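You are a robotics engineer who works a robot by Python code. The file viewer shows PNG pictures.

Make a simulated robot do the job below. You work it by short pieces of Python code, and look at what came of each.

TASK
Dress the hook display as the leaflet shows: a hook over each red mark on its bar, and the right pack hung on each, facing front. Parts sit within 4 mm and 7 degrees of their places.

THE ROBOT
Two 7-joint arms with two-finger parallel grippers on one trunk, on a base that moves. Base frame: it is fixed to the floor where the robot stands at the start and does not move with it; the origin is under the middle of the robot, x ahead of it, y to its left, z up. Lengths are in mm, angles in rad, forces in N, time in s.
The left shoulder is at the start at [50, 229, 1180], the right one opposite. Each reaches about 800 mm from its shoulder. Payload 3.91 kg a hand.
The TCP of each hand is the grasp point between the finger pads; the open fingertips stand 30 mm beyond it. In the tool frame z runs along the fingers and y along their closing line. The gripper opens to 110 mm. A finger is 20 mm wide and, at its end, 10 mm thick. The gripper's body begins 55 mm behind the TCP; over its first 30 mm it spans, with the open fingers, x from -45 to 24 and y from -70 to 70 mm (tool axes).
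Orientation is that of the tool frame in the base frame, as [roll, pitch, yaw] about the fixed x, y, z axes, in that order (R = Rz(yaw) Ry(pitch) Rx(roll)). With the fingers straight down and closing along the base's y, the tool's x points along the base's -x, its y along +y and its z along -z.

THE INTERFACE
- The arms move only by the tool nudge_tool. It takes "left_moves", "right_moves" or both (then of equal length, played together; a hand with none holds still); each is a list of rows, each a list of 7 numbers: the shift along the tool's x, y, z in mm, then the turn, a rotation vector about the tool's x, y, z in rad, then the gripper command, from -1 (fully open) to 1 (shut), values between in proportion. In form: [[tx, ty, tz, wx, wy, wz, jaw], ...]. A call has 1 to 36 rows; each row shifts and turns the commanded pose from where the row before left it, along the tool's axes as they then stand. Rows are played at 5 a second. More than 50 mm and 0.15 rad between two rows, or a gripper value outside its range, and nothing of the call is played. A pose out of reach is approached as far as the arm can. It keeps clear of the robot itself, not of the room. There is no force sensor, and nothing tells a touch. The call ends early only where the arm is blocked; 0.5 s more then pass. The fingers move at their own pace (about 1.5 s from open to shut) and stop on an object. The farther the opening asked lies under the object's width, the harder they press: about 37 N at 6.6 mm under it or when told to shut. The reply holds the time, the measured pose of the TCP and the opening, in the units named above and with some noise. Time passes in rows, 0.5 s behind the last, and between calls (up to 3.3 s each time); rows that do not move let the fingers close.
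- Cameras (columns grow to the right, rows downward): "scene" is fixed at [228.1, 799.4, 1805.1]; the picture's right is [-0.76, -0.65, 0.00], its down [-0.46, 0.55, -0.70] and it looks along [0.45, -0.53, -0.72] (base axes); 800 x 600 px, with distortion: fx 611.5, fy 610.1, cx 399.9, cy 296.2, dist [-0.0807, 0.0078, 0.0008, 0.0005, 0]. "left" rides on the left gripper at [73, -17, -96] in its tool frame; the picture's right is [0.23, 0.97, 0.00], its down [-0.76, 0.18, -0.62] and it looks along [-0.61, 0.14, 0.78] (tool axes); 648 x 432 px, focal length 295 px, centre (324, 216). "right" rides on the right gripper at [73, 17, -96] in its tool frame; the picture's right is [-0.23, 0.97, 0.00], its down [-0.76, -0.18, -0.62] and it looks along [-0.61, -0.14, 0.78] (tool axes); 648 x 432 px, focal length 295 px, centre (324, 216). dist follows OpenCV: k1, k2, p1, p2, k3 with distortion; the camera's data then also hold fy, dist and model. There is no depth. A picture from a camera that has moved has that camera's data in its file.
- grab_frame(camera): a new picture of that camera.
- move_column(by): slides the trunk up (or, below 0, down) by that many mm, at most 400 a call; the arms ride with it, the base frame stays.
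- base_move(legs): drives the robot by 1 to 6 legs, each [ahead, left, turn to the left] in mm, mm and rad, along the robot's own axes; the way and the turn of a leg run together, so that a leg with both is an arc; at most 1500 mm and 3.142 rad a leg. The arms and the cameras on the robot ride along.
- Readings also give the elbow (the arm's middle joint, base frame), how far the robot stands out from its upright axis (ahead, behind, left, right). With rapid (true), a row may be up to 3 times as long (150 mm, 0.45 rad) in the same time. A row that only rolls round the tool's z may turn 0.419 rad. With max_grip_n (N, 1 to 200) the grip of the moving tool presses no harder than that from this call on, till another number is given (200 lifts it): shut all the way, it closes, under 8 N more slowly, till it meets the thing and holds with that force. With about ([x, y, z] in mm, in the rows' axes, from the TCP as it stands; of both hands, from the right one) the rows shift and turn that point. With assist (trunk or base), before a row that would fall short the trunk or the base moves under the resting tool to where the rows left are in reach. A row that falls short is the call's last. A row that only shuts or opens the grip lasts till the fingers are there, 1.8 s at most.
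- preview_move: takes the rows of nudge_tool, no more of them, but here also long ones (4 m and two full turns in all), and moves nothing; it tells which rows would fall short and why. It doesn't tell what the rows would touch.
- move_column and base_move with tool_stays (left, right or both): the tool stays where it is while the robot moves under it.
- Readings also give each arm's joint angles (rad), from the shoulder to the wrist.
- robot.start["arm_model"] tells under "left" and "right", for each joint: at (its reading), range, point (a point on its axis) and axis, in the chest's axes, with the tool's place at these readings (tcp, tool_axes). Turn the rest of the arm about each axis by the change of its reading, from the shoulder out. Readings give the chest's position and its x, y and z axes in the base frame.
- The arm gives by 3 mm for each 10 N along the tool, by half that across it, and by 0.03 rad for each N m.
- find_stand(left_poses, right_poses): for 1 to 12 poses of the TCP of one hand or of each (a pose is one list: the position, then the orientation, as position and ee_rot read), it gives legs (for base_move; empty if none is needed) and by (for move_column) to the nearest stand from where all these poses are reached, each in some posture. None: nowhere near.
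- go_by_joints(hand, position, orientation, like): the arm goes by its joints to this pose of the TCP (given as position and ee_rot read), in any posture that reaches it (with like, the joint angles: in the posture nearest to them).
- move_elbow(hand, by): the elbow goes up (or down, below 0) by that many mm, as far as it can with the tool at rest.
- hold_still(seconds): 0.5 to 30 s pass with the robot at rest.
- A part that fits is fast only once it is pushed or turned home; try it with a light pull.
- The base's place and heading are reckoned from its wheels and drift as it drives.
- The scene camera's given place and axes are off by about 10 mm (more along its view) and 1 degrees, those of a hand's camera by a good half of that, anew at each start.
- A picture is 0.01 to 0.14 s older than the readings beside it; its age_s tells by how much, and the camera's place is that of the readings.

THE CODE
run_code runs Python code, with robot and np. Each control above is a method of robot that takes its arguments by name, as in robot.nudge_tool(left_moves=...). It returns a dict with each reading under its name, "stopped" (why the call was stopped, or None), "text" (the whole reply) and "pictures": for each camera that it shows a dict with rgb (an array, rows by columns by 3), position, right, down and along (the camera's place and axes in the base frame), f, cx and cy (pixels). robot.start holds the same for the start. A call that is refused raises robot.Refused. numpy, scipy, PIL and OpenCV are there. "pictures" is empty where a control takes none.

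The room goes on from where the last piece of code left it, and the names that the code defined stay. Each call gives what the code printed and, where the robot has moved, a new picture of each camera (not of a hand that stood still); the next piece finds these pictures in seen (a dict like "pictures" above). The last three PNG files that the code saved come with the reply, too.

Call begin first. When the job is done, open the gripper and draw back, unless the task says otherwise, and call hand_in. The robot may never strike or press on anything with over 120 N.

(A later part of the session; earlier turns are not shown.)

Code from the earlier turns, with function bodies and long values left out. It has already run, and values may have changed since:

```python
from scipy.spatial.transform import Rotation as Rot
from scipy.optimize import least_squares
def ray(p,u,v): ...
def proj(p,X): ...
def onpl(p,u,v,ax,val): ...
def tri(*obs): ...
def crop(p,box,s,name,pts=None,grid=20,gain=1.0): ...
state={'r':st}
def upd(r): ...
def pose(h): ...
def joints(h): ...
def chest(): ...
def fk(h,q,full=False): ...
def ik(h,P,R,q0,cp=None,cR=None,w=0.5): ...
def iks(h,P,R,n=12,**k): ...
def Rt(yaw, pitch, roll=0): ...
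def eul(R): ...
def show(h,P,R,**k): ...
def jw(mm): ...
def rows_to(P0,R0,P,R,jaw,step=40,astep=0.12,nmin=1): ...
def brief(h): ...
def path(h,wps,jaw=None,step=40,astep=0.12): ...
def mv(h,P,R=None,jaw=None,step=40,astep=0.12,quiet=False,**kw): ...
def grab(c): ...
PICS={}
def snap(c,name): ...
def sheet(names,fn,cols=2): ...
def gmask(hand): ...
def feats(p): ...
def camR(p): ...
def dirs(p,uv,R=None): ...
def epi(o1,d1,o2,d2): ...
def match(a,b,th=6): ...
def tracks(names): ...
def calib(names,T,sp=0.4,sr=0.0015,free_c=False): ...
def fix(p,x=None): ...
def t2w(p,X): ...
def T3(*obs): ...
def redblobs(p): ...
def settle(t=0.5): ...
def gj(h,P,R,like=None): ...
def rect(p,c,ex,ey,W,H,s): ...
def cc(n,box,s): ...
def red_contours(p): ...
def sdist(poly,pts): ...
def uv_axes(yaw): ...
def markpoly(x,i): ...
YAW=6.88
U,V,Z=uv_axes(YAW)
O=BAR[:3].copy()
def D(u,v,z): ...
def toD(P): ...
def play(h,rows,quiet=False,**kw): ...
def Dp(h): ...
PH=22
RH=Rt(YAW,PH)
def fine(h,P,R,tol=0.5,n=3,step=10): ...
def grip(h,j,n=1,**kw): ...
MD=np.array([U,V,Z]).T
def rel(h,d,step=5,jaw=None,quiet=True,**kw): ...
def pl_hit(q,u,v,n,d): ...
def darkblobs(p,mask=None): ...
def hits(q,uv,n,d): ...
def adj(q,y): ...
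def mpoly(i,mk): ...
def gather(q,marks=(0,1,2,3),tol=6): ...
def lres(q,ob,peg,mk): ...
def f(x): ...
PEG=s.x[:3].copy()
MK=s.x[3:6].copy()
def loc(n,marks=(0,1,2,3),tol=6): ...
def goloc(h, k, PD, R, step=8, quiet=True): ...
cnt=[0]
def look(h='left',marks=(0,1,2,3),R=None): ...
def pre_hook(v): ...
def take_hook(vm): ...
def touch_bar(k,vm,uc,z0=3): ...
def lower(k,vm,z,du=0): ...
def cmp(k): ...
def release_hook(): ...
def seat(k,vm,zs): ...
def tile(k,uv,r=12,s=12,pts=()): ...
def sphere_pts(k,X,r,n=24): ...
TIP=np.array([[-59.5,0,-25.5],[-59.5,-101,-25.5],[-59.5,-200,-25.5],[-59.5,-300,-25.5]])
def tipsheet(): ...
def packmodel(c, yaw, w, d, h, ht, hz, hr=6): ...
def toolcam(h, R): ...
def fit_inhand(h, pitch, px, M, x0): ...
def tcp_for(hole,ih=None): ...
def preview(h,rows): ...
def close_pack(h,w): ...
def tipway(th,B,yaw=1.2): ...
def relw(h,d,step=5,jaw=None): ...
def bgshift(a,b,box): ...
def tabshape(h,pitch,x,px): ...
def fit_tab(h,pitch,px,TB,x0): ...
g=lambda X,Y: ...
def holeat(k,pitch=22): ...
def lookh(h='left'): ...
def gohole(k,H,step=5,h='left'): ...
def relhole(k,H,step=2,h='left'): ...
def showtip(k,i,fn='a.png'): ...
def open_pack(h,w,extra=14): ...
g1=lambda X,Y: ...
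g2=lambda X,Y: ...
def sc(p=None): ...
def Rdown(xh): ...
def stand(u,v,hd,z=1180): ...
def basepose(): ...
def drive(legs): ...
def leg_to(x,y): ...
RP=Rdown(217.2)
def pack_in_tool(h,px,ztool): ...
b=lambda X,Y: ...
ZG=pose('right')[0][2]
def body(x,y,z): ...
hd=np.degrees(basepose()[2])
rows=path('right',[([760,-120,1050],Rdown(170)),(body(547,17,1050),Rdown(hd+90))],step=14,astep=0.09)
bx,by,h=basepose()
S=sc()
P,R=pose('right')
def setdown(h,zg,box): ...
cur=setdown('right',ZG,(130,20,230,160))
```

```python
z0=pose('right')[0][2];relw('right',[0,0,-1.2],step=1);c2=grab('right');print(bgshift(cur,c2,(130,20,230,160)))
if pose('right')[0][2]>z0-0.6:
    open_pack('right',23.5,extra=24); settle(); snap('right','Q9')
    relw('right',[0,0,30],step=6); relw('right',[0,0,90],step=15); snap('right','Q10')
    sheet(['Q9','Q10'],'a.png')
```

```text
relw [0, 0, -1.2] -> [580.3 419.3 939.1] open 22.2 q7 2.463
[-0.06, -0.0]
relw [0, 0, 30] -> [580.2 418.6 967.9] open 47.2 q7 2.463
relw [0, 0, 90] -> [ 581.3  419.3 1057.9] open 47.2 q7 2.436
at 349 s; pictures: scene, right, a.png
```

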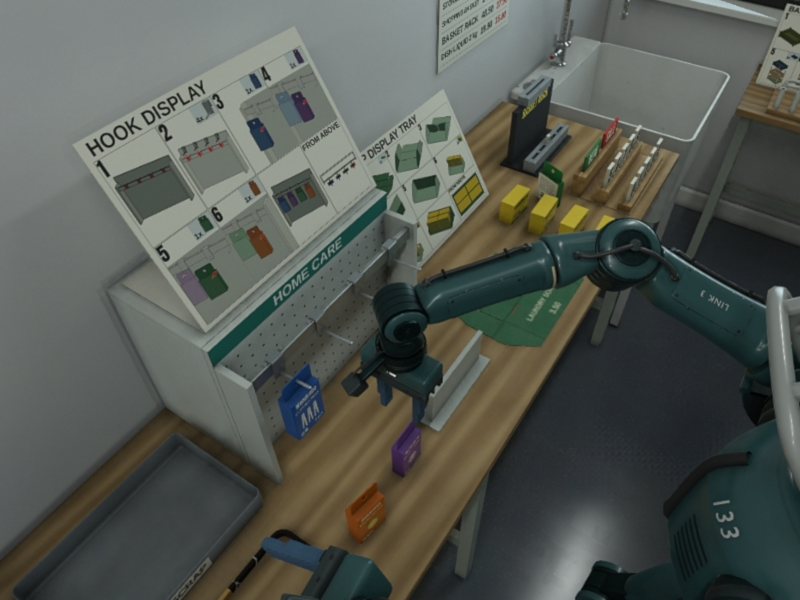

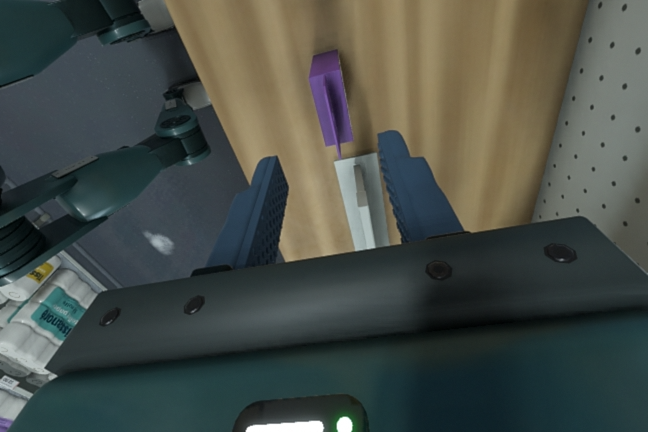

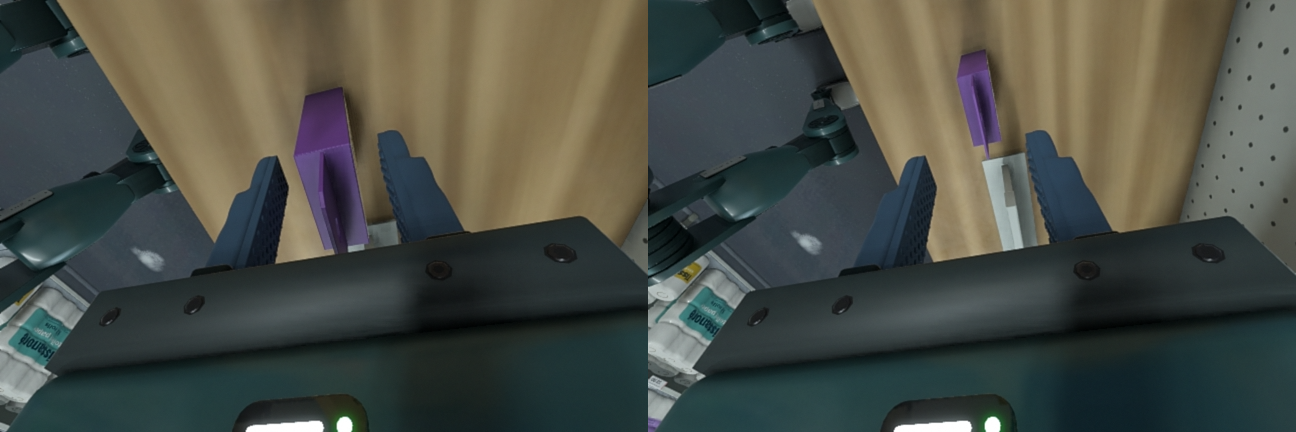

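```python
hd=np.degrees(basepose()[2])
play('right',path('right',[(body(480,-100,1130),Rdown(hd+120)),(body(430,-250,1170),Rdown(hd+160))],step=25,astep=0.12))
drive([leg_to(15,0)])
mv('left',D(-230,-100,0),Rt(YAW,15),step=25); settle()
def register(h='left'):
    global O,U,V,Z,MD,YAW,RH
    cnt[0]+=1;n='V%d'%cnt[0];snap(h,n);q=fix(n);y=np.zeros(6)
    for t in (11,5,2.5):
        ob=gather(adj(q,y),(),t)
        s=least_squares(lambda y:np.r_[lres(adj(q,y),ob,PEG,MK),y/[10,10,1.5,.004,.004,.02]],y,loss='cauchy',f_scale=1.5 if t<6 else 6,x_scale=[1,1,1,.003,.003,.003]);y=s.x
    print('holes',len(ob[0][0]),'med',np.median(np.abs(s.fun)),'corr',y*[1,1,1,1000,1000,1000])
    return q,y
q,y=register()
k=adj(q,y);crop(k,(60,0,600,260),2.8,'a.png',pts=proj(k,np.array([D(*t) for t in TIP])))
```

```text
t 352.0 right P [ 498.5  139.2 1168.3] z [0.004, 0.005, -1.0] y [0.217, 0.976, 0.006] open 47.2 q [2.27, 0.88, -1.92, 1.76, 2.03, -1.69, 1.17] elb [312.8, -89.2, 1311.5] chest [39.4, 334.3, 1180.7]
['time_s: 355.3', 'left_position: [413.3, 431.8, 1269.7]', 'left_opening: 78.9', 'left_elbow: [33.1, 541.8, 1207.0]', 'right_position: [475.6, -195.9, 1168.2]', 'right_opening: 47.2', 'right_elbow: [288.9, -428.4, 1311.0]', 'trunk travel left (down, up): [-400.0, 103.0]', 'robot x, y, heading: [18.9, -2.4, 0.131]', 'stands out: [485.0, 295.0, 599.0, 527.0]', 'chest position: [16.4, -2.3, 1181.1]', 'chest axes: [[0.992, 0.1263, -0.0001], [-0.1263, 0.992, 0.0007], [0.0002, -0.0007, 1.0]]']
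base [16.4, -2.3, 0.127]
t 357.3 left P [ 525.1  388.  1120.3] z [0.958, 0.113, -0.263] y [0.117, -0.993, 0.0] open 78.9 q [1.81, 1.31, -1.88, 2.12, 0.28, -0.79, -1.69] elb [98.9, 537.4, 1197.9] chest [16.3, -1.3, 1181.8]
holes 117 med 0.11113121059196374 corr [-0.1 -0.5 -0.2 -1.7 -0.1 -8.5]
at 358 s; pictures: scene, right, left, a.png
```

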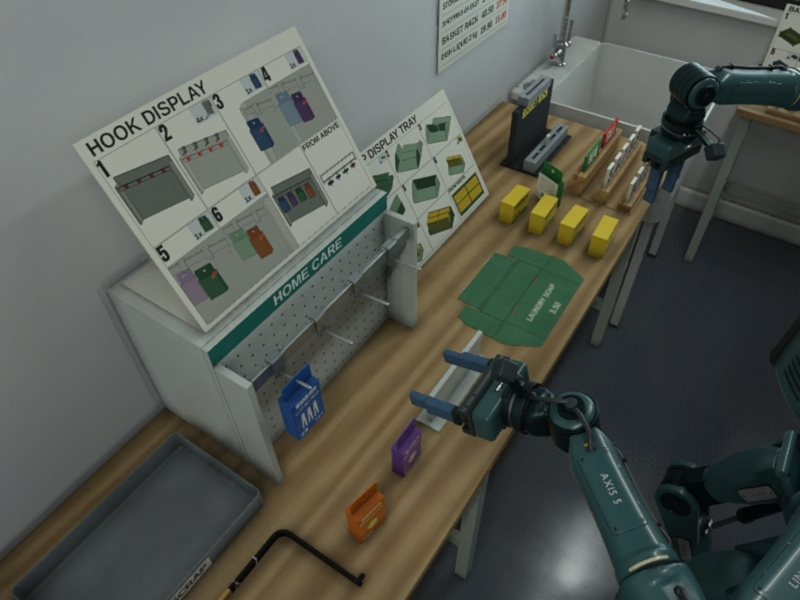

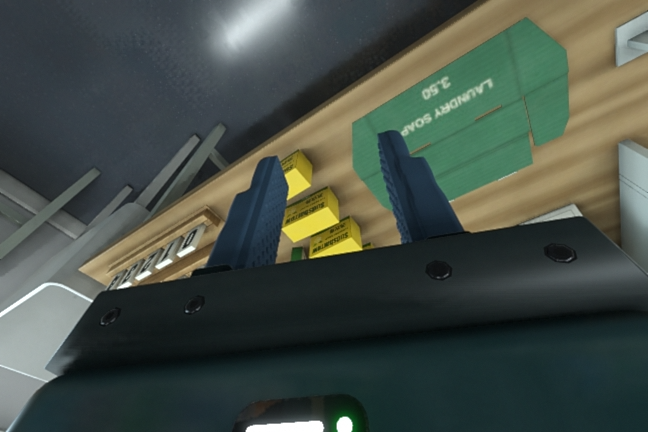

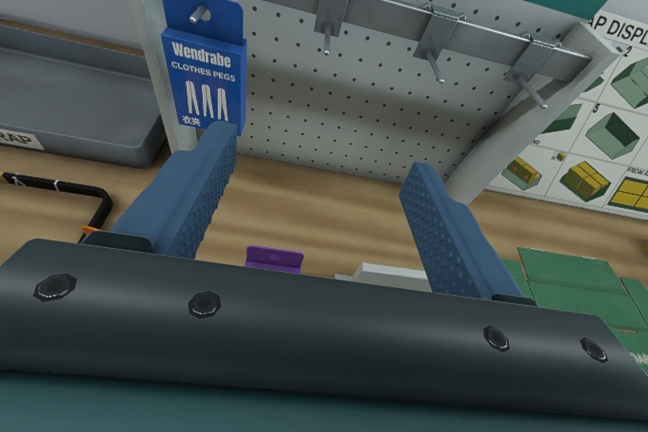

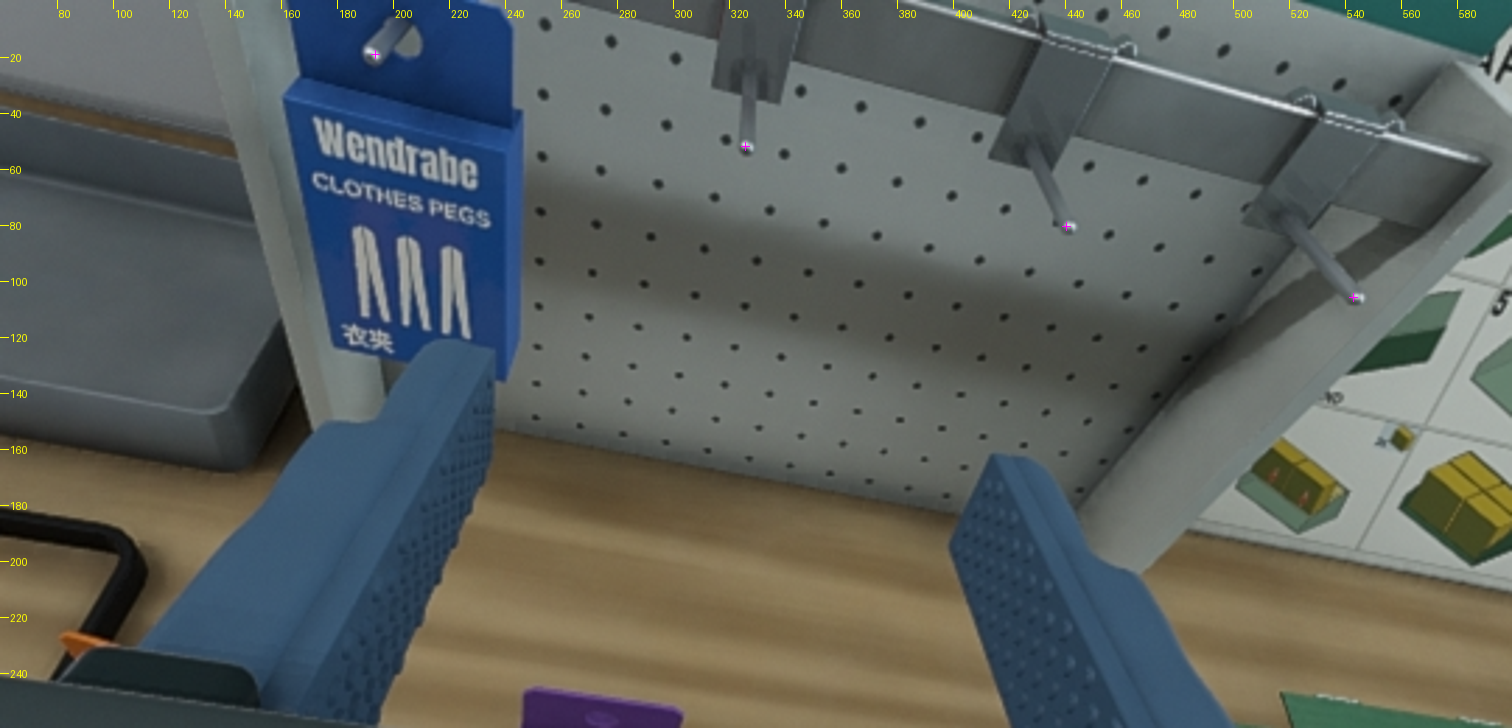

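```python
def apply_reg(q,y):
    global O,U,V,Z,MD,YAW,RH
    a=-(y[5]+0.0015);c=q['position'];c2=c+MD@np.array([y[0],y[1]-0.8,0])
    Rz=Rot.from_euler('z',a).as_matrix();O=c+Rz@(O-c2);YAW+=np.degrees(a);U,V,Z=uv_axes(YAW);MD=np.array([U,V,Z]).T;RH=Rt(YAW,PH);print(O,YAW)
apply_reg(q,y)
PU=dict(c=[581.6,409,850],yaw=7.3,w=55,d=23.5,h=78.5,ht=110.5,hz=96.8,hr=5.5)
RB=Rt(7.3,22);uP,vP,_=uv_axes(7.3);cP=np.array([581.6,409,0])
play('left',path('left',[(cP-uP*90+Z*1010,RB),(cP-uP*65+Z*940,RB)],jaw=jw(82),step=18))
settle(); p=snap('left','PP1')
crop(p,(180,0,480,260),4.5,'a.png',pts=proj(fix(p),packmodel(**PU)))
```

```text
[ 740.6  518.2 1118.9] 7.281153407909964
t 360.6 left P [518.3 401.2 940.3] z [0.923, 0.114, -0.367] y [0.124, -0.992, 0.004] open 81.8 q [1.41, 1.2, -1.98, 1.92, -0.24, -0.73, -1.24] elb [126.2, 529.2, 1154.7] chest [15.8, 0.2, 1184.6]
at 361 s; pictures: scene, left, a.png
```

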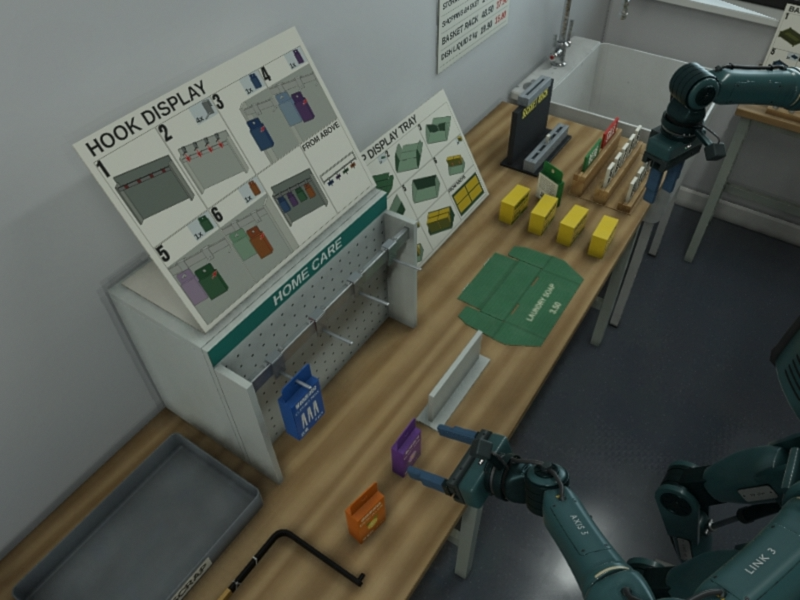

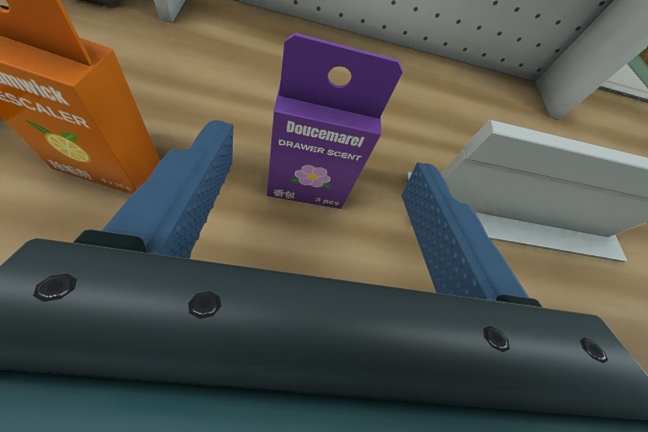

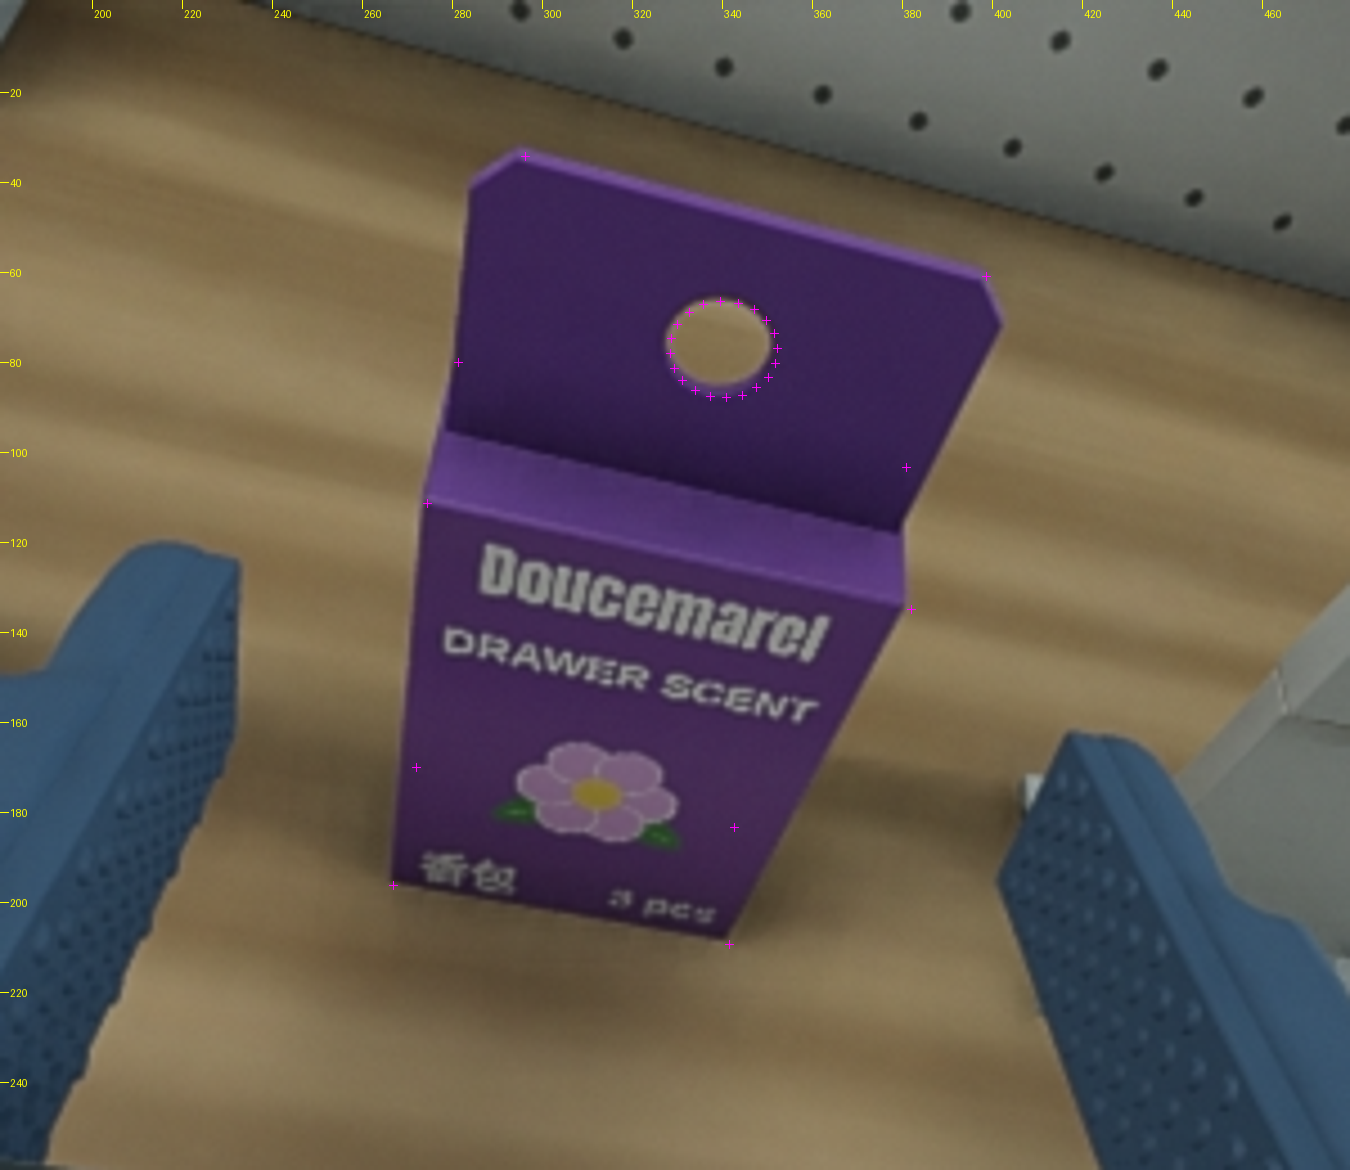

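```python
cP=np.array([581.9,409.4,0])
mv('left',cP-uP*32+Z*916,RB,step=10,quiet=True)
mv('left',cP-uP*7.5+Z*910,RB,step=6)
p=snap('left','PP2')
crop(p,(200,10,500,280),5,'a.png')
```

```text
t 363.5 left P [574.6 407.2 909. ] z [0.916, 0.122, -0.383] y [0.13, -0.991, -0.004] open 81.8 q [1.36, 1.03, -1.95, 1.66, -0.24, -0.65, -1.19] elb [174.6, 508.8, 1138.6] chest [16.1, 0.2, 1184.6]
at 364 s; pictures: scene, left, a.png
```

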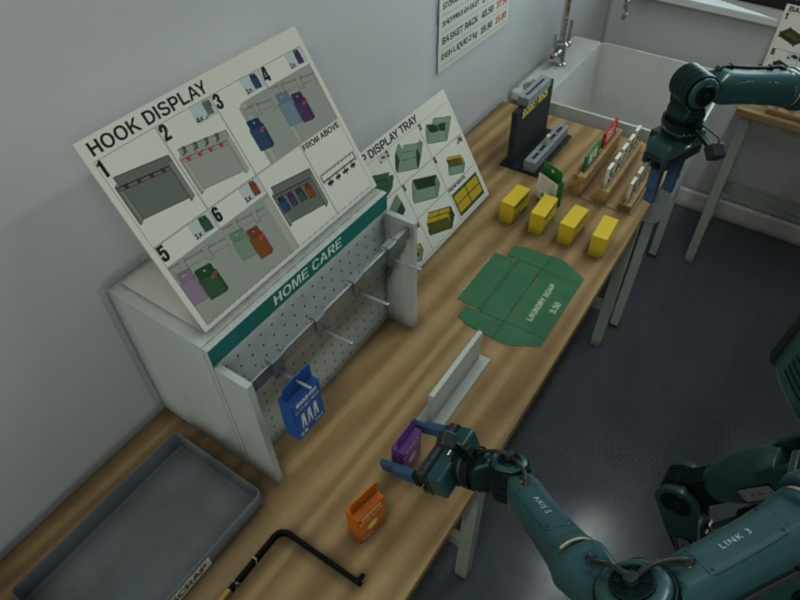

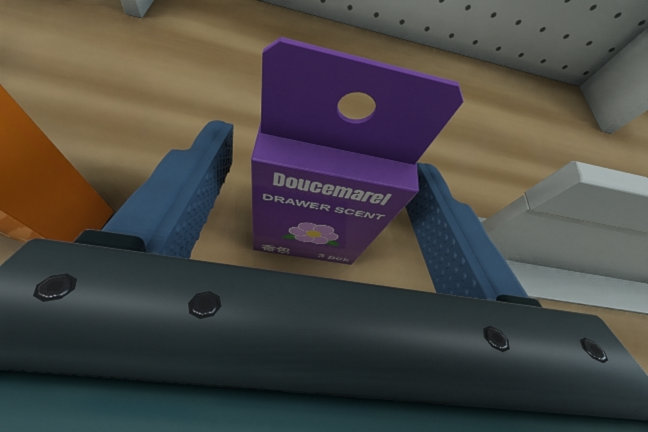

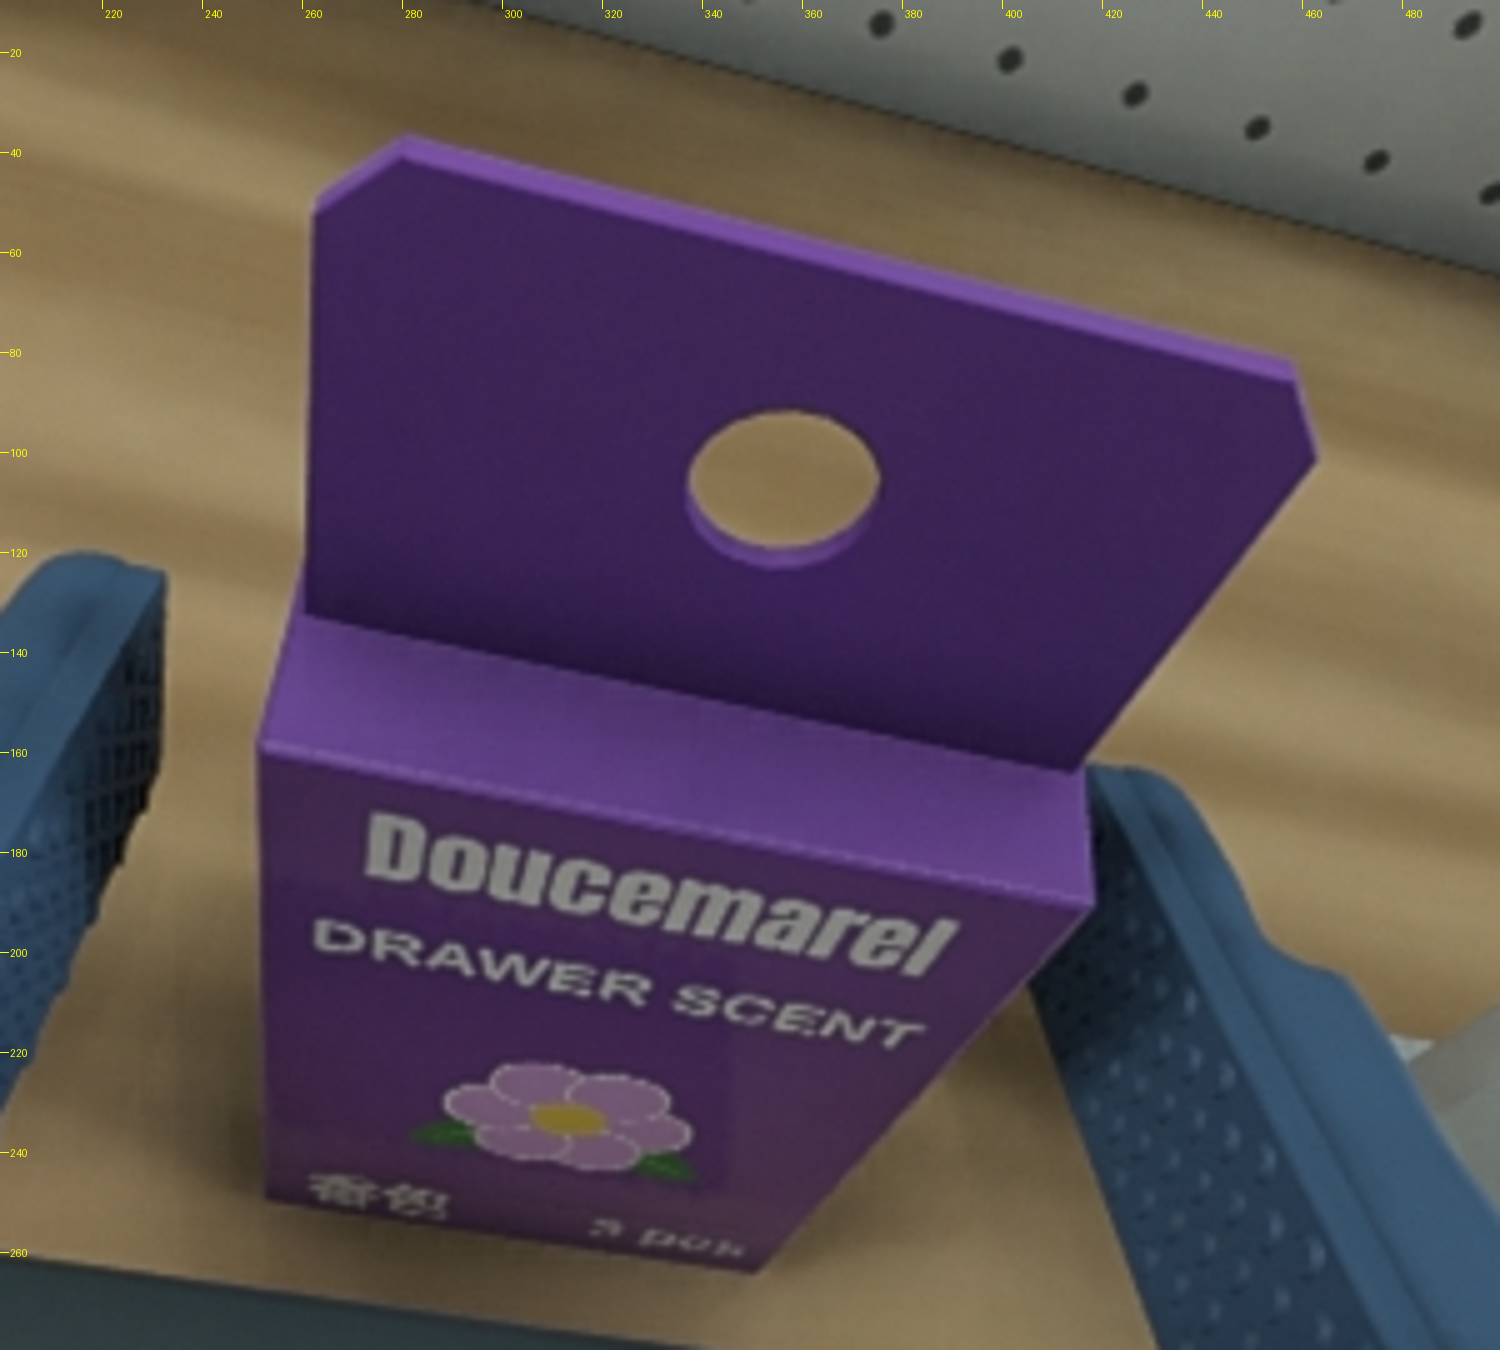

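```python
g=lambda X,Y:cc('',(200,10),5)(X,Y)[1:]
x=fit_inhand('left',22,[g(257,747),g(1095,906),g(266,1200),g(757,1274),g(783,490),g(305,612),g(1076,772)],PU,[8,0,38])
TB=tabshape('left',22,x,[g(313,214),g(401,156),g(1295,382),g(1319,460),g(783,490)]);print(TB)
close_pack('left',55); snap('left','PP3')
relw('left',[0,0,10],step=3); rel('left',[35,-5,10],step=8); p=snap('left','PP4')
print(bgshift(PICS['PP3'],p,(290,160,380,215)))
crop(p,(225,25,495,145),5.5,'a.png')
```

```text
hole rel tcp [8.96, 0.25, 37.82] rot [-1.  -7.8 -2.1] d,h,hz,inset [24.  78.7 17.9  0.7] res [ 0.3 -0.3  0.1  0.2 -0.1  0.1  0.2  0.   0.1 -0.  -0.3  0.1 -0.3 -0.1]
[[ -0.8  26.8   9.7]
 [ -0.8  22.8  13.7]
 [ -0.8 -22.9  13.6]
 [ -0.8 -26.9   9.7]
 [ -0.8   0.   -0. ]]
t 366.5 left P [574.3 410.1 909. ] z [0.916, 0.122, -0.382] y [0.131, -0.991, -0.002] open 53.3 q [1.36, 1.03, -1.94, 1.66, -0.24, -0.64, -1.19] elb [174.8, 503.5, 1139.7] chest [15.9, 0.2, 1184.6]
relw [0, 0, 10] -> [573.6 409.3 918.5] open 53.3 q7 -1.22
rel [35, -5, 10] -> [-144.1  -91.9 -188.5] open 53.3
[-0.0, -0.02]
at 369 s; pictures: scene, left, a.png
```

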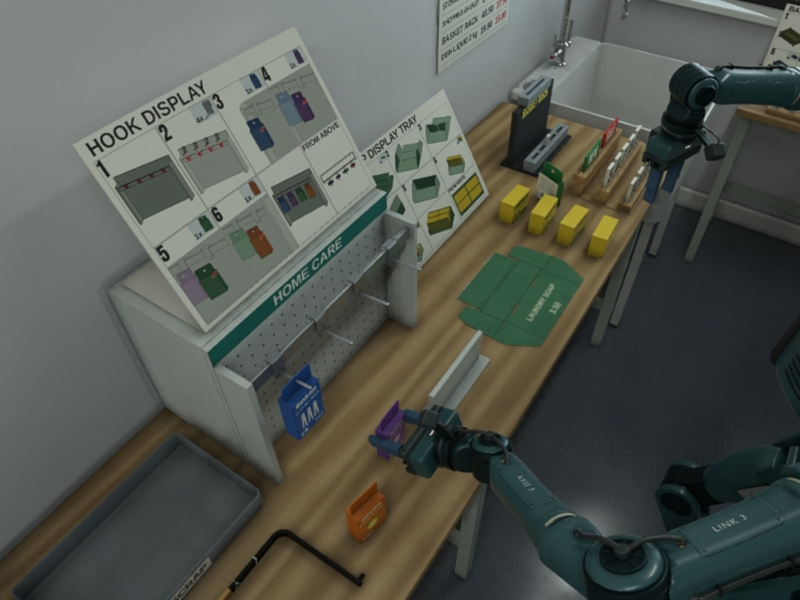

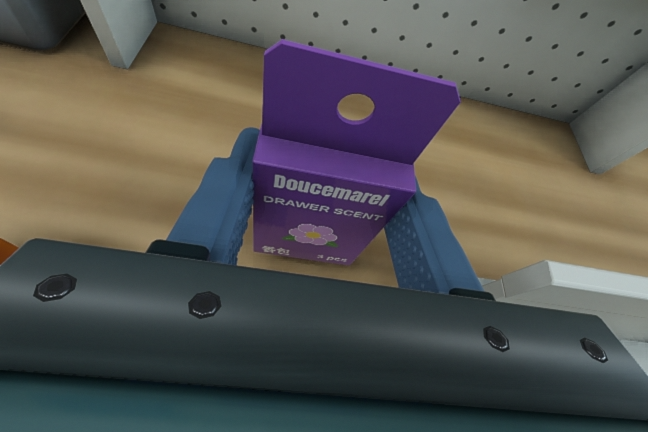

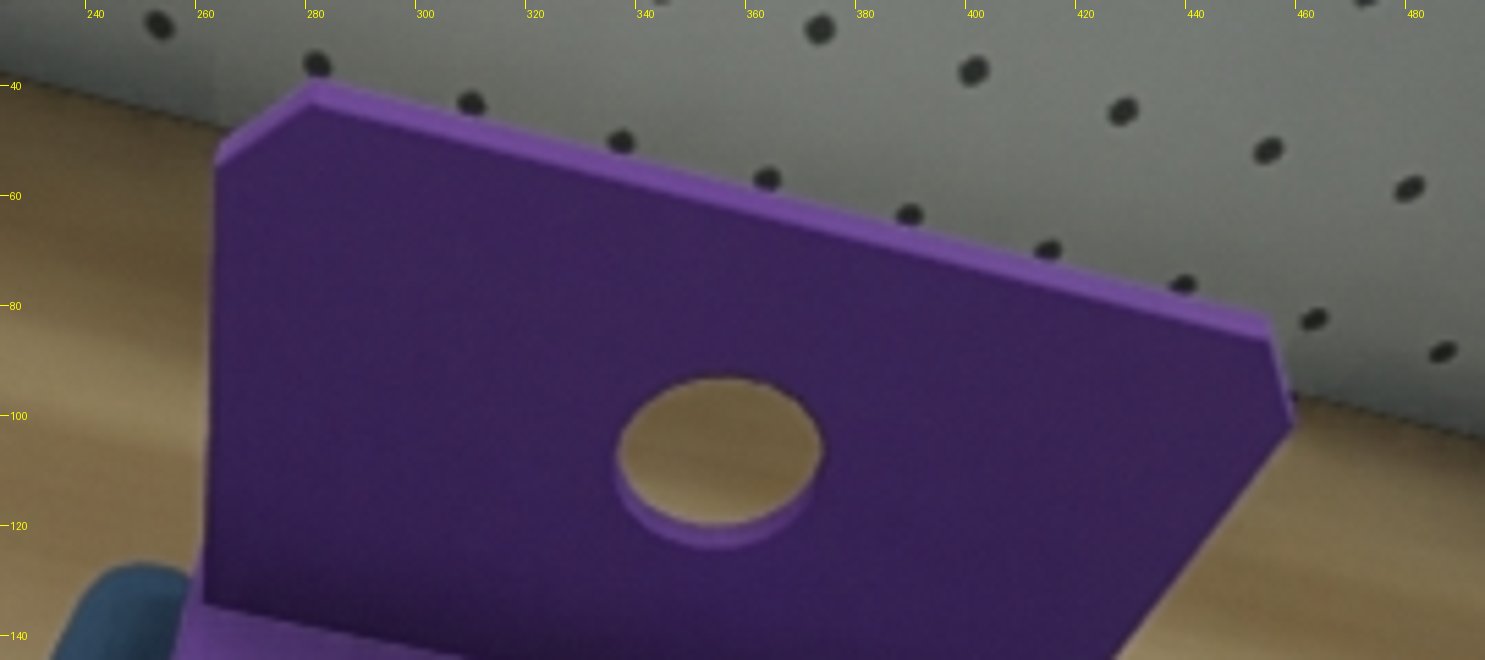

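```python
g=lambda X,Y:cc('',(225,25),5.5)(X,Y)[1:]
IH=fit_tab('left',22,[g(214,167),g(309,102),g(1269,341),g(1295,428),g(719,463)],TB,[8,0,37])
IH[:3]+=np.array([-0.8,0,0.65])
vh=TIP[1,1]
play('left',path('left',[(D(-135,-95,-110),RH),(D(*tcp_for([-107,vh,-26.8])),RH)],step=12))
k=lookh()
k=gohole(k,[-76,vh,-26.8],step=8)
k=relhole(k,[-66,vh,-26.8],step=3)
showtip(k,1)
```

```text
hole rel tcp [10.09, 0.11, 36.48] rot [-1.   4.3  1.6] res [-0.  -0.2 -0.1  0.2 -0.   0.3  0.1 -0.2  0.1 -0.2]
t 371.9 left P [ 637.3  402.5 1055.1] z [0.921, 0.116, -0.372] y [0.124, -0.992, -0.001] open 53.3 q [1.78, 0.94, -2.06, 1.6, 0.34, -0.56, -1.57] elb [199.3, 493.4, 1217.0] chest [17.3, 0.1, 1186.1]
loc holes 61 marks 0 med 0.11 corr [ 0.6  1.8 -0.7 -2.2 -2.1 -0.2] tcp [-116.4, -100.21, -64.82]
   rot err mrad [-5.8  3.   1.2] reading [-117.2 -101.7  -63.8]
   HOLE [-107.22, -100.11, -27.66]
loc holes 60 marks 0 med 0.10 corr [ 0.4  1.4 -1.1 -1.5 -1.   0.6] tcp [-84.99, -100.57, -63.54]
   rot err mrad [ 2.4  4.2 -3.5] reading [ -85.9 -100.5  -62.5]
   HOLE [-75.86, -100.33, -26.38]
rel [9.86, -0.37, -0.42] -> [ -76.5 -101.3  -64.2] open 53.3
loc holes 66 marks 0 med 0.11 corr [ 1.2  1.   0.3 -1.5 -2.3 -1. ] tcp [-75.61, -100.63, -64.49]
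   rot err mrad [ 1.9  3.9 -2.7] reading [ -76.5 -101.3  -64.2]
   HOLE [-66.47, -100.42, -27.33]
at 374 s; pictures: scene, left, a.png
```

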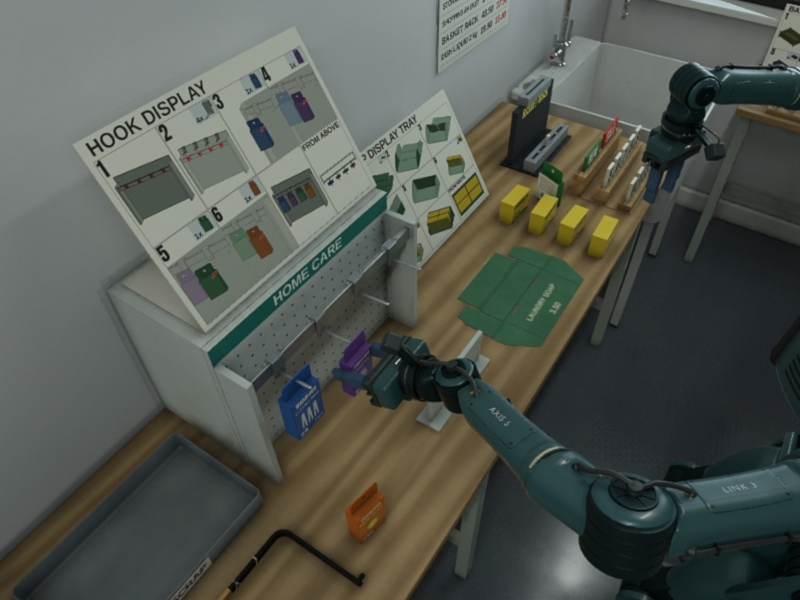

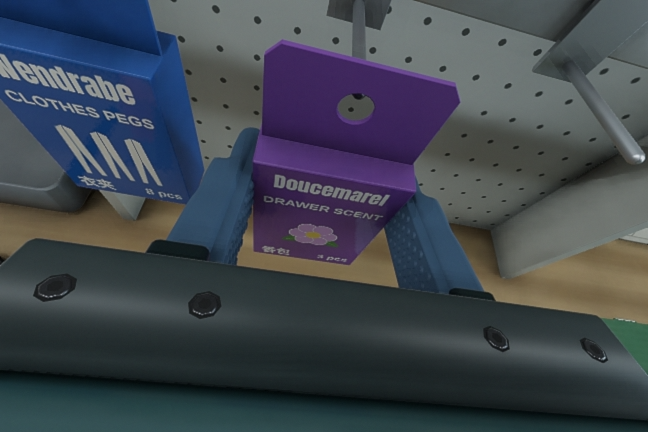

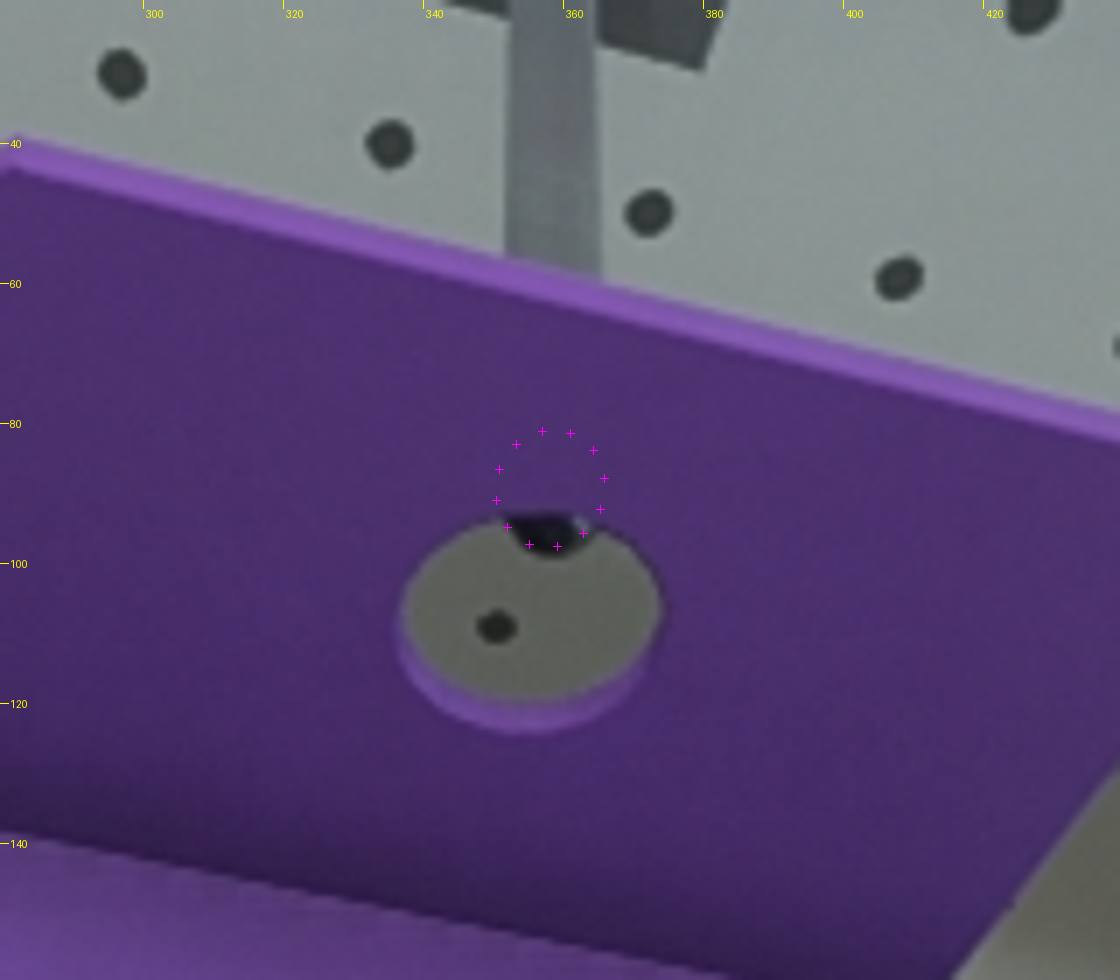

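```python
k=relhole(k,[-55,-100.7,-27.3],step=1.5)
showtip(k,1)
```

```text
rel [11.47, -0.28, 0.03] -> [ -65.7 -101.2  -64.6] open 53.3
loc holes 64 marks 0 med 0.10 corr [ 1.7  1.8 -0.6 -1.5 -1.7 -0.3] tcp [-64.4, -101.24, -64.88]
   rot err mrad [ 1.8  4.5 -3.1] reading [ -65.7 -101.2  -64.6]
   HOLE [-55.27, -101.02, -27.71]
at 376 s; pictures: scene, left, a.png
```

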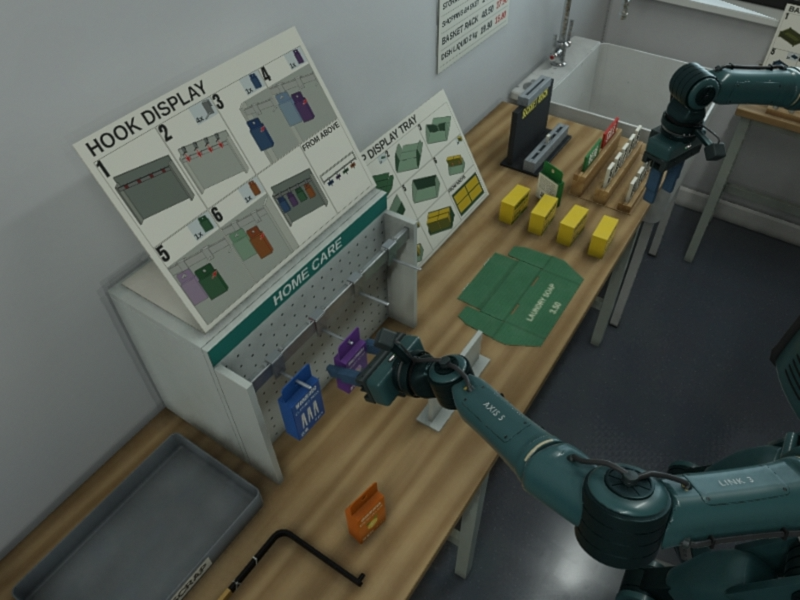

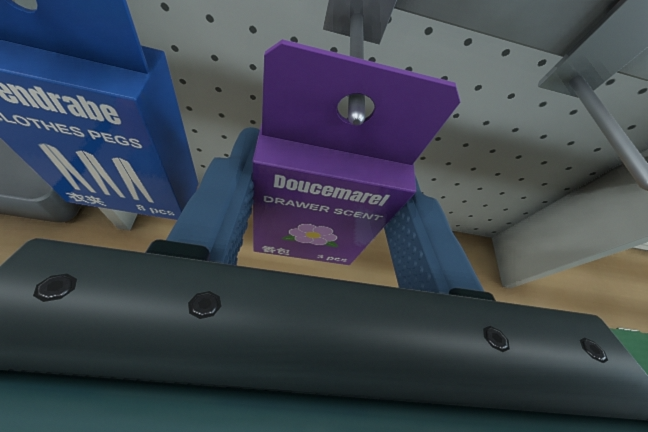

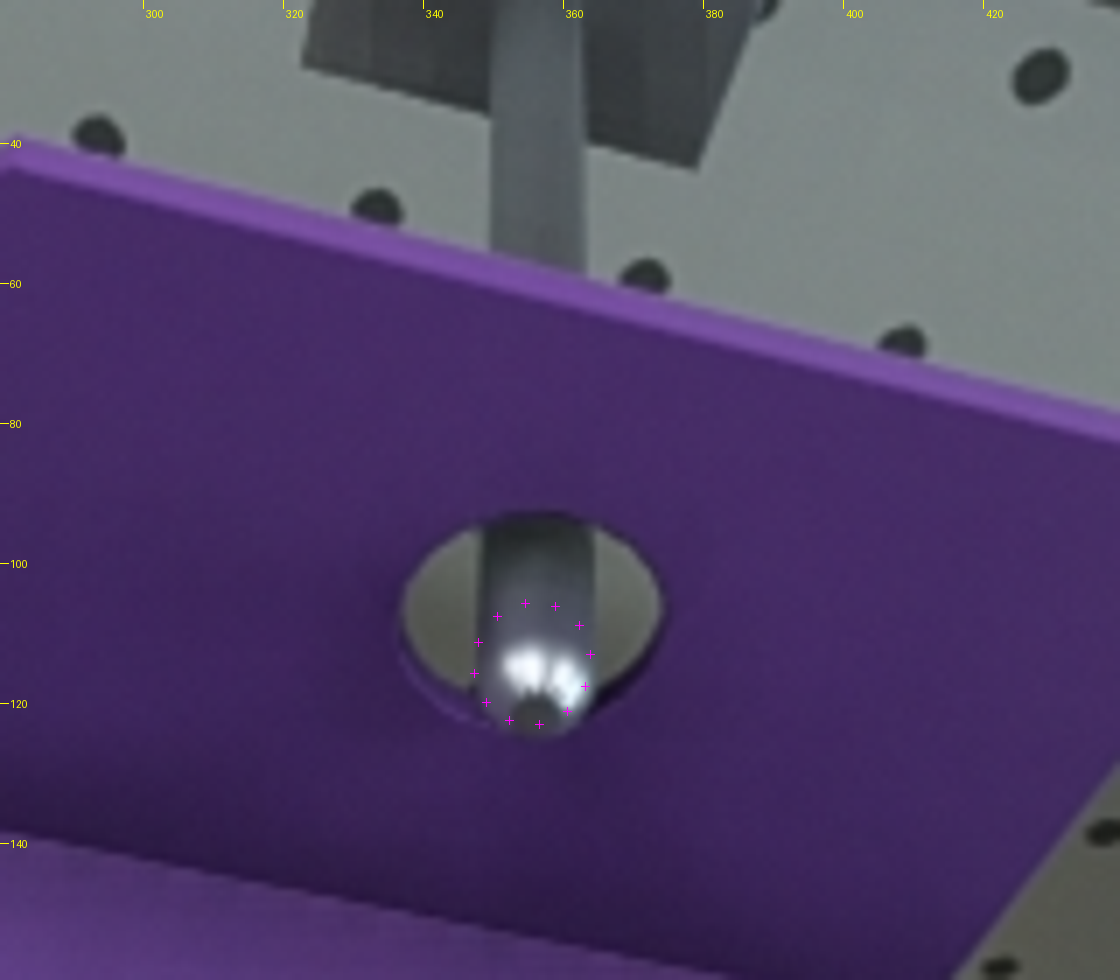

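```python
k=relhole(k,[-31.8,-100.9,-28.8],step=3)
H=holeat(k); rel('left',[np.clip(-31.8-H[0],-1,1)*0.5,np.clip(-100.9-H[1],-1,1)*0.4,-31.4-H[2]],step=1); k=lookh()
showtip(k,1)
```

```text
rel [23.47, 0.12, -1.09] -> [ -42.2 -101.9  -64.8] open 53.3
loc holes 60 marks 0 med 0.20 corr [ 1.8  1.   0.8 -1.5 -0.4  0.4] tcp [-41.13, -100.99, -65.22]
   rot err mrad [ 2.6  3.3 -2.3] reading [ -42.2 -101.9  -64.8]
   HOLE [-31.97, -100.81, -28.06]
rel [np.float64(0.08381320393067071), np.float64(-0.037380281017175325), np.float64(-3.3383035413104594)] -> [ -41.9 -103.5  -68.9] open 53.3
loc holes 61 marks 0 med 0.14 corr [ 0.9  2.3 -0.9 -1.8 -1.5  0.8] tcp [-41.16, -101.37, -68.92]
   rot err mrad [ 1.8  4.8 -3.1] reading [ -41.9 -103.5  -68.9]
   HOLE [-32.05, -101.16, -31.75]
at 379 s; pictures: scene, left, a.png
```

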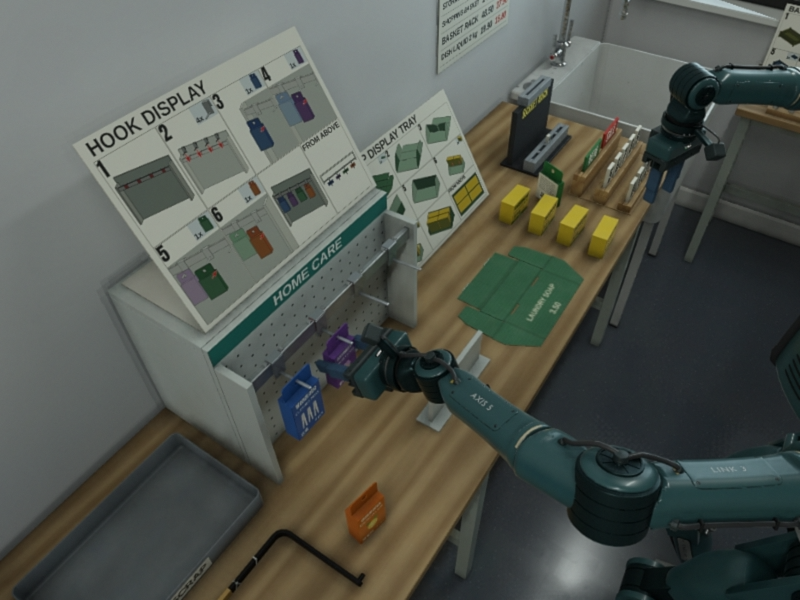

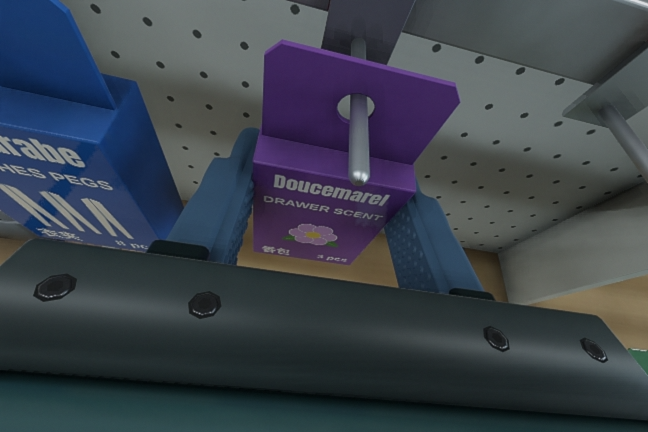

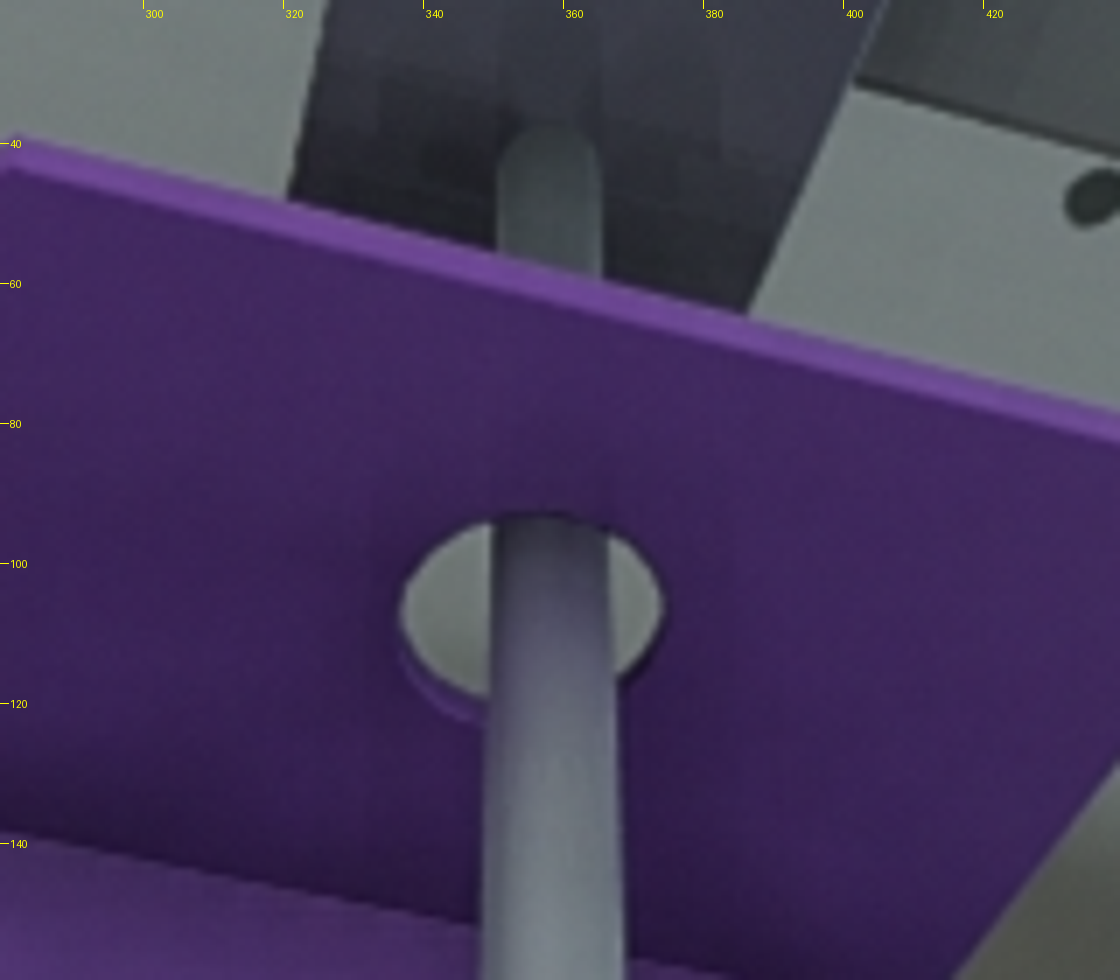

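```python
open_pack('left',55); settle(1.5); k=lookh(); showtip(k,1)
rel('left',[-45,0,0],step=5); rel('left',[-25,0,35],step=10); settle(1.0); K_p2=look(marks=())
crop(K_p2,(60,0,460,240),3.5,'b.png')
play('left',path('left',[(D(-200,-100,40),RH),(body(450,380,1270),Rt(14,25))],step=25))
```

```text
loc holes 55 marks 0 med 0.13 corr [ 0.9  2.4 -0.9 -1.8 -1.4  0.8] tcp [-41.0, -101.33, -69.1]
   rot err mrad [ 1.6  4.6 -3.6] reading [ -41.8 -103.4  -69.1]
   HOLE [-31.88, -101.09, -31.93]
rel [-45, 0, 0] -> [ -86.3 -104.1  -69. ] open 69.6
rel [-25, 0, 35] -> [-112.1 -103.6  -34.3] open 69.6
loc holes 67 marks 0 med 0.10 corr [ 0.9  1.4 -0.1 -1.2 -0.8 -1.3] tcp [-111.24, -101.81, -34.08]
t 391.9 left P [ 413.5  434.3 1271.6] z [0.88, 0.212, -0.425] y [0.233, -0.973, -0.003] open 69.6 q [2.56, 1.5, -1.93, 2.19, 1.18, -1.25, -2.31] elb [26.2, 544.2, 1212.1] chest [16.6, -1.0, 1178.9]
at 392 s; pictures: scene, left, a.png, b.png
```

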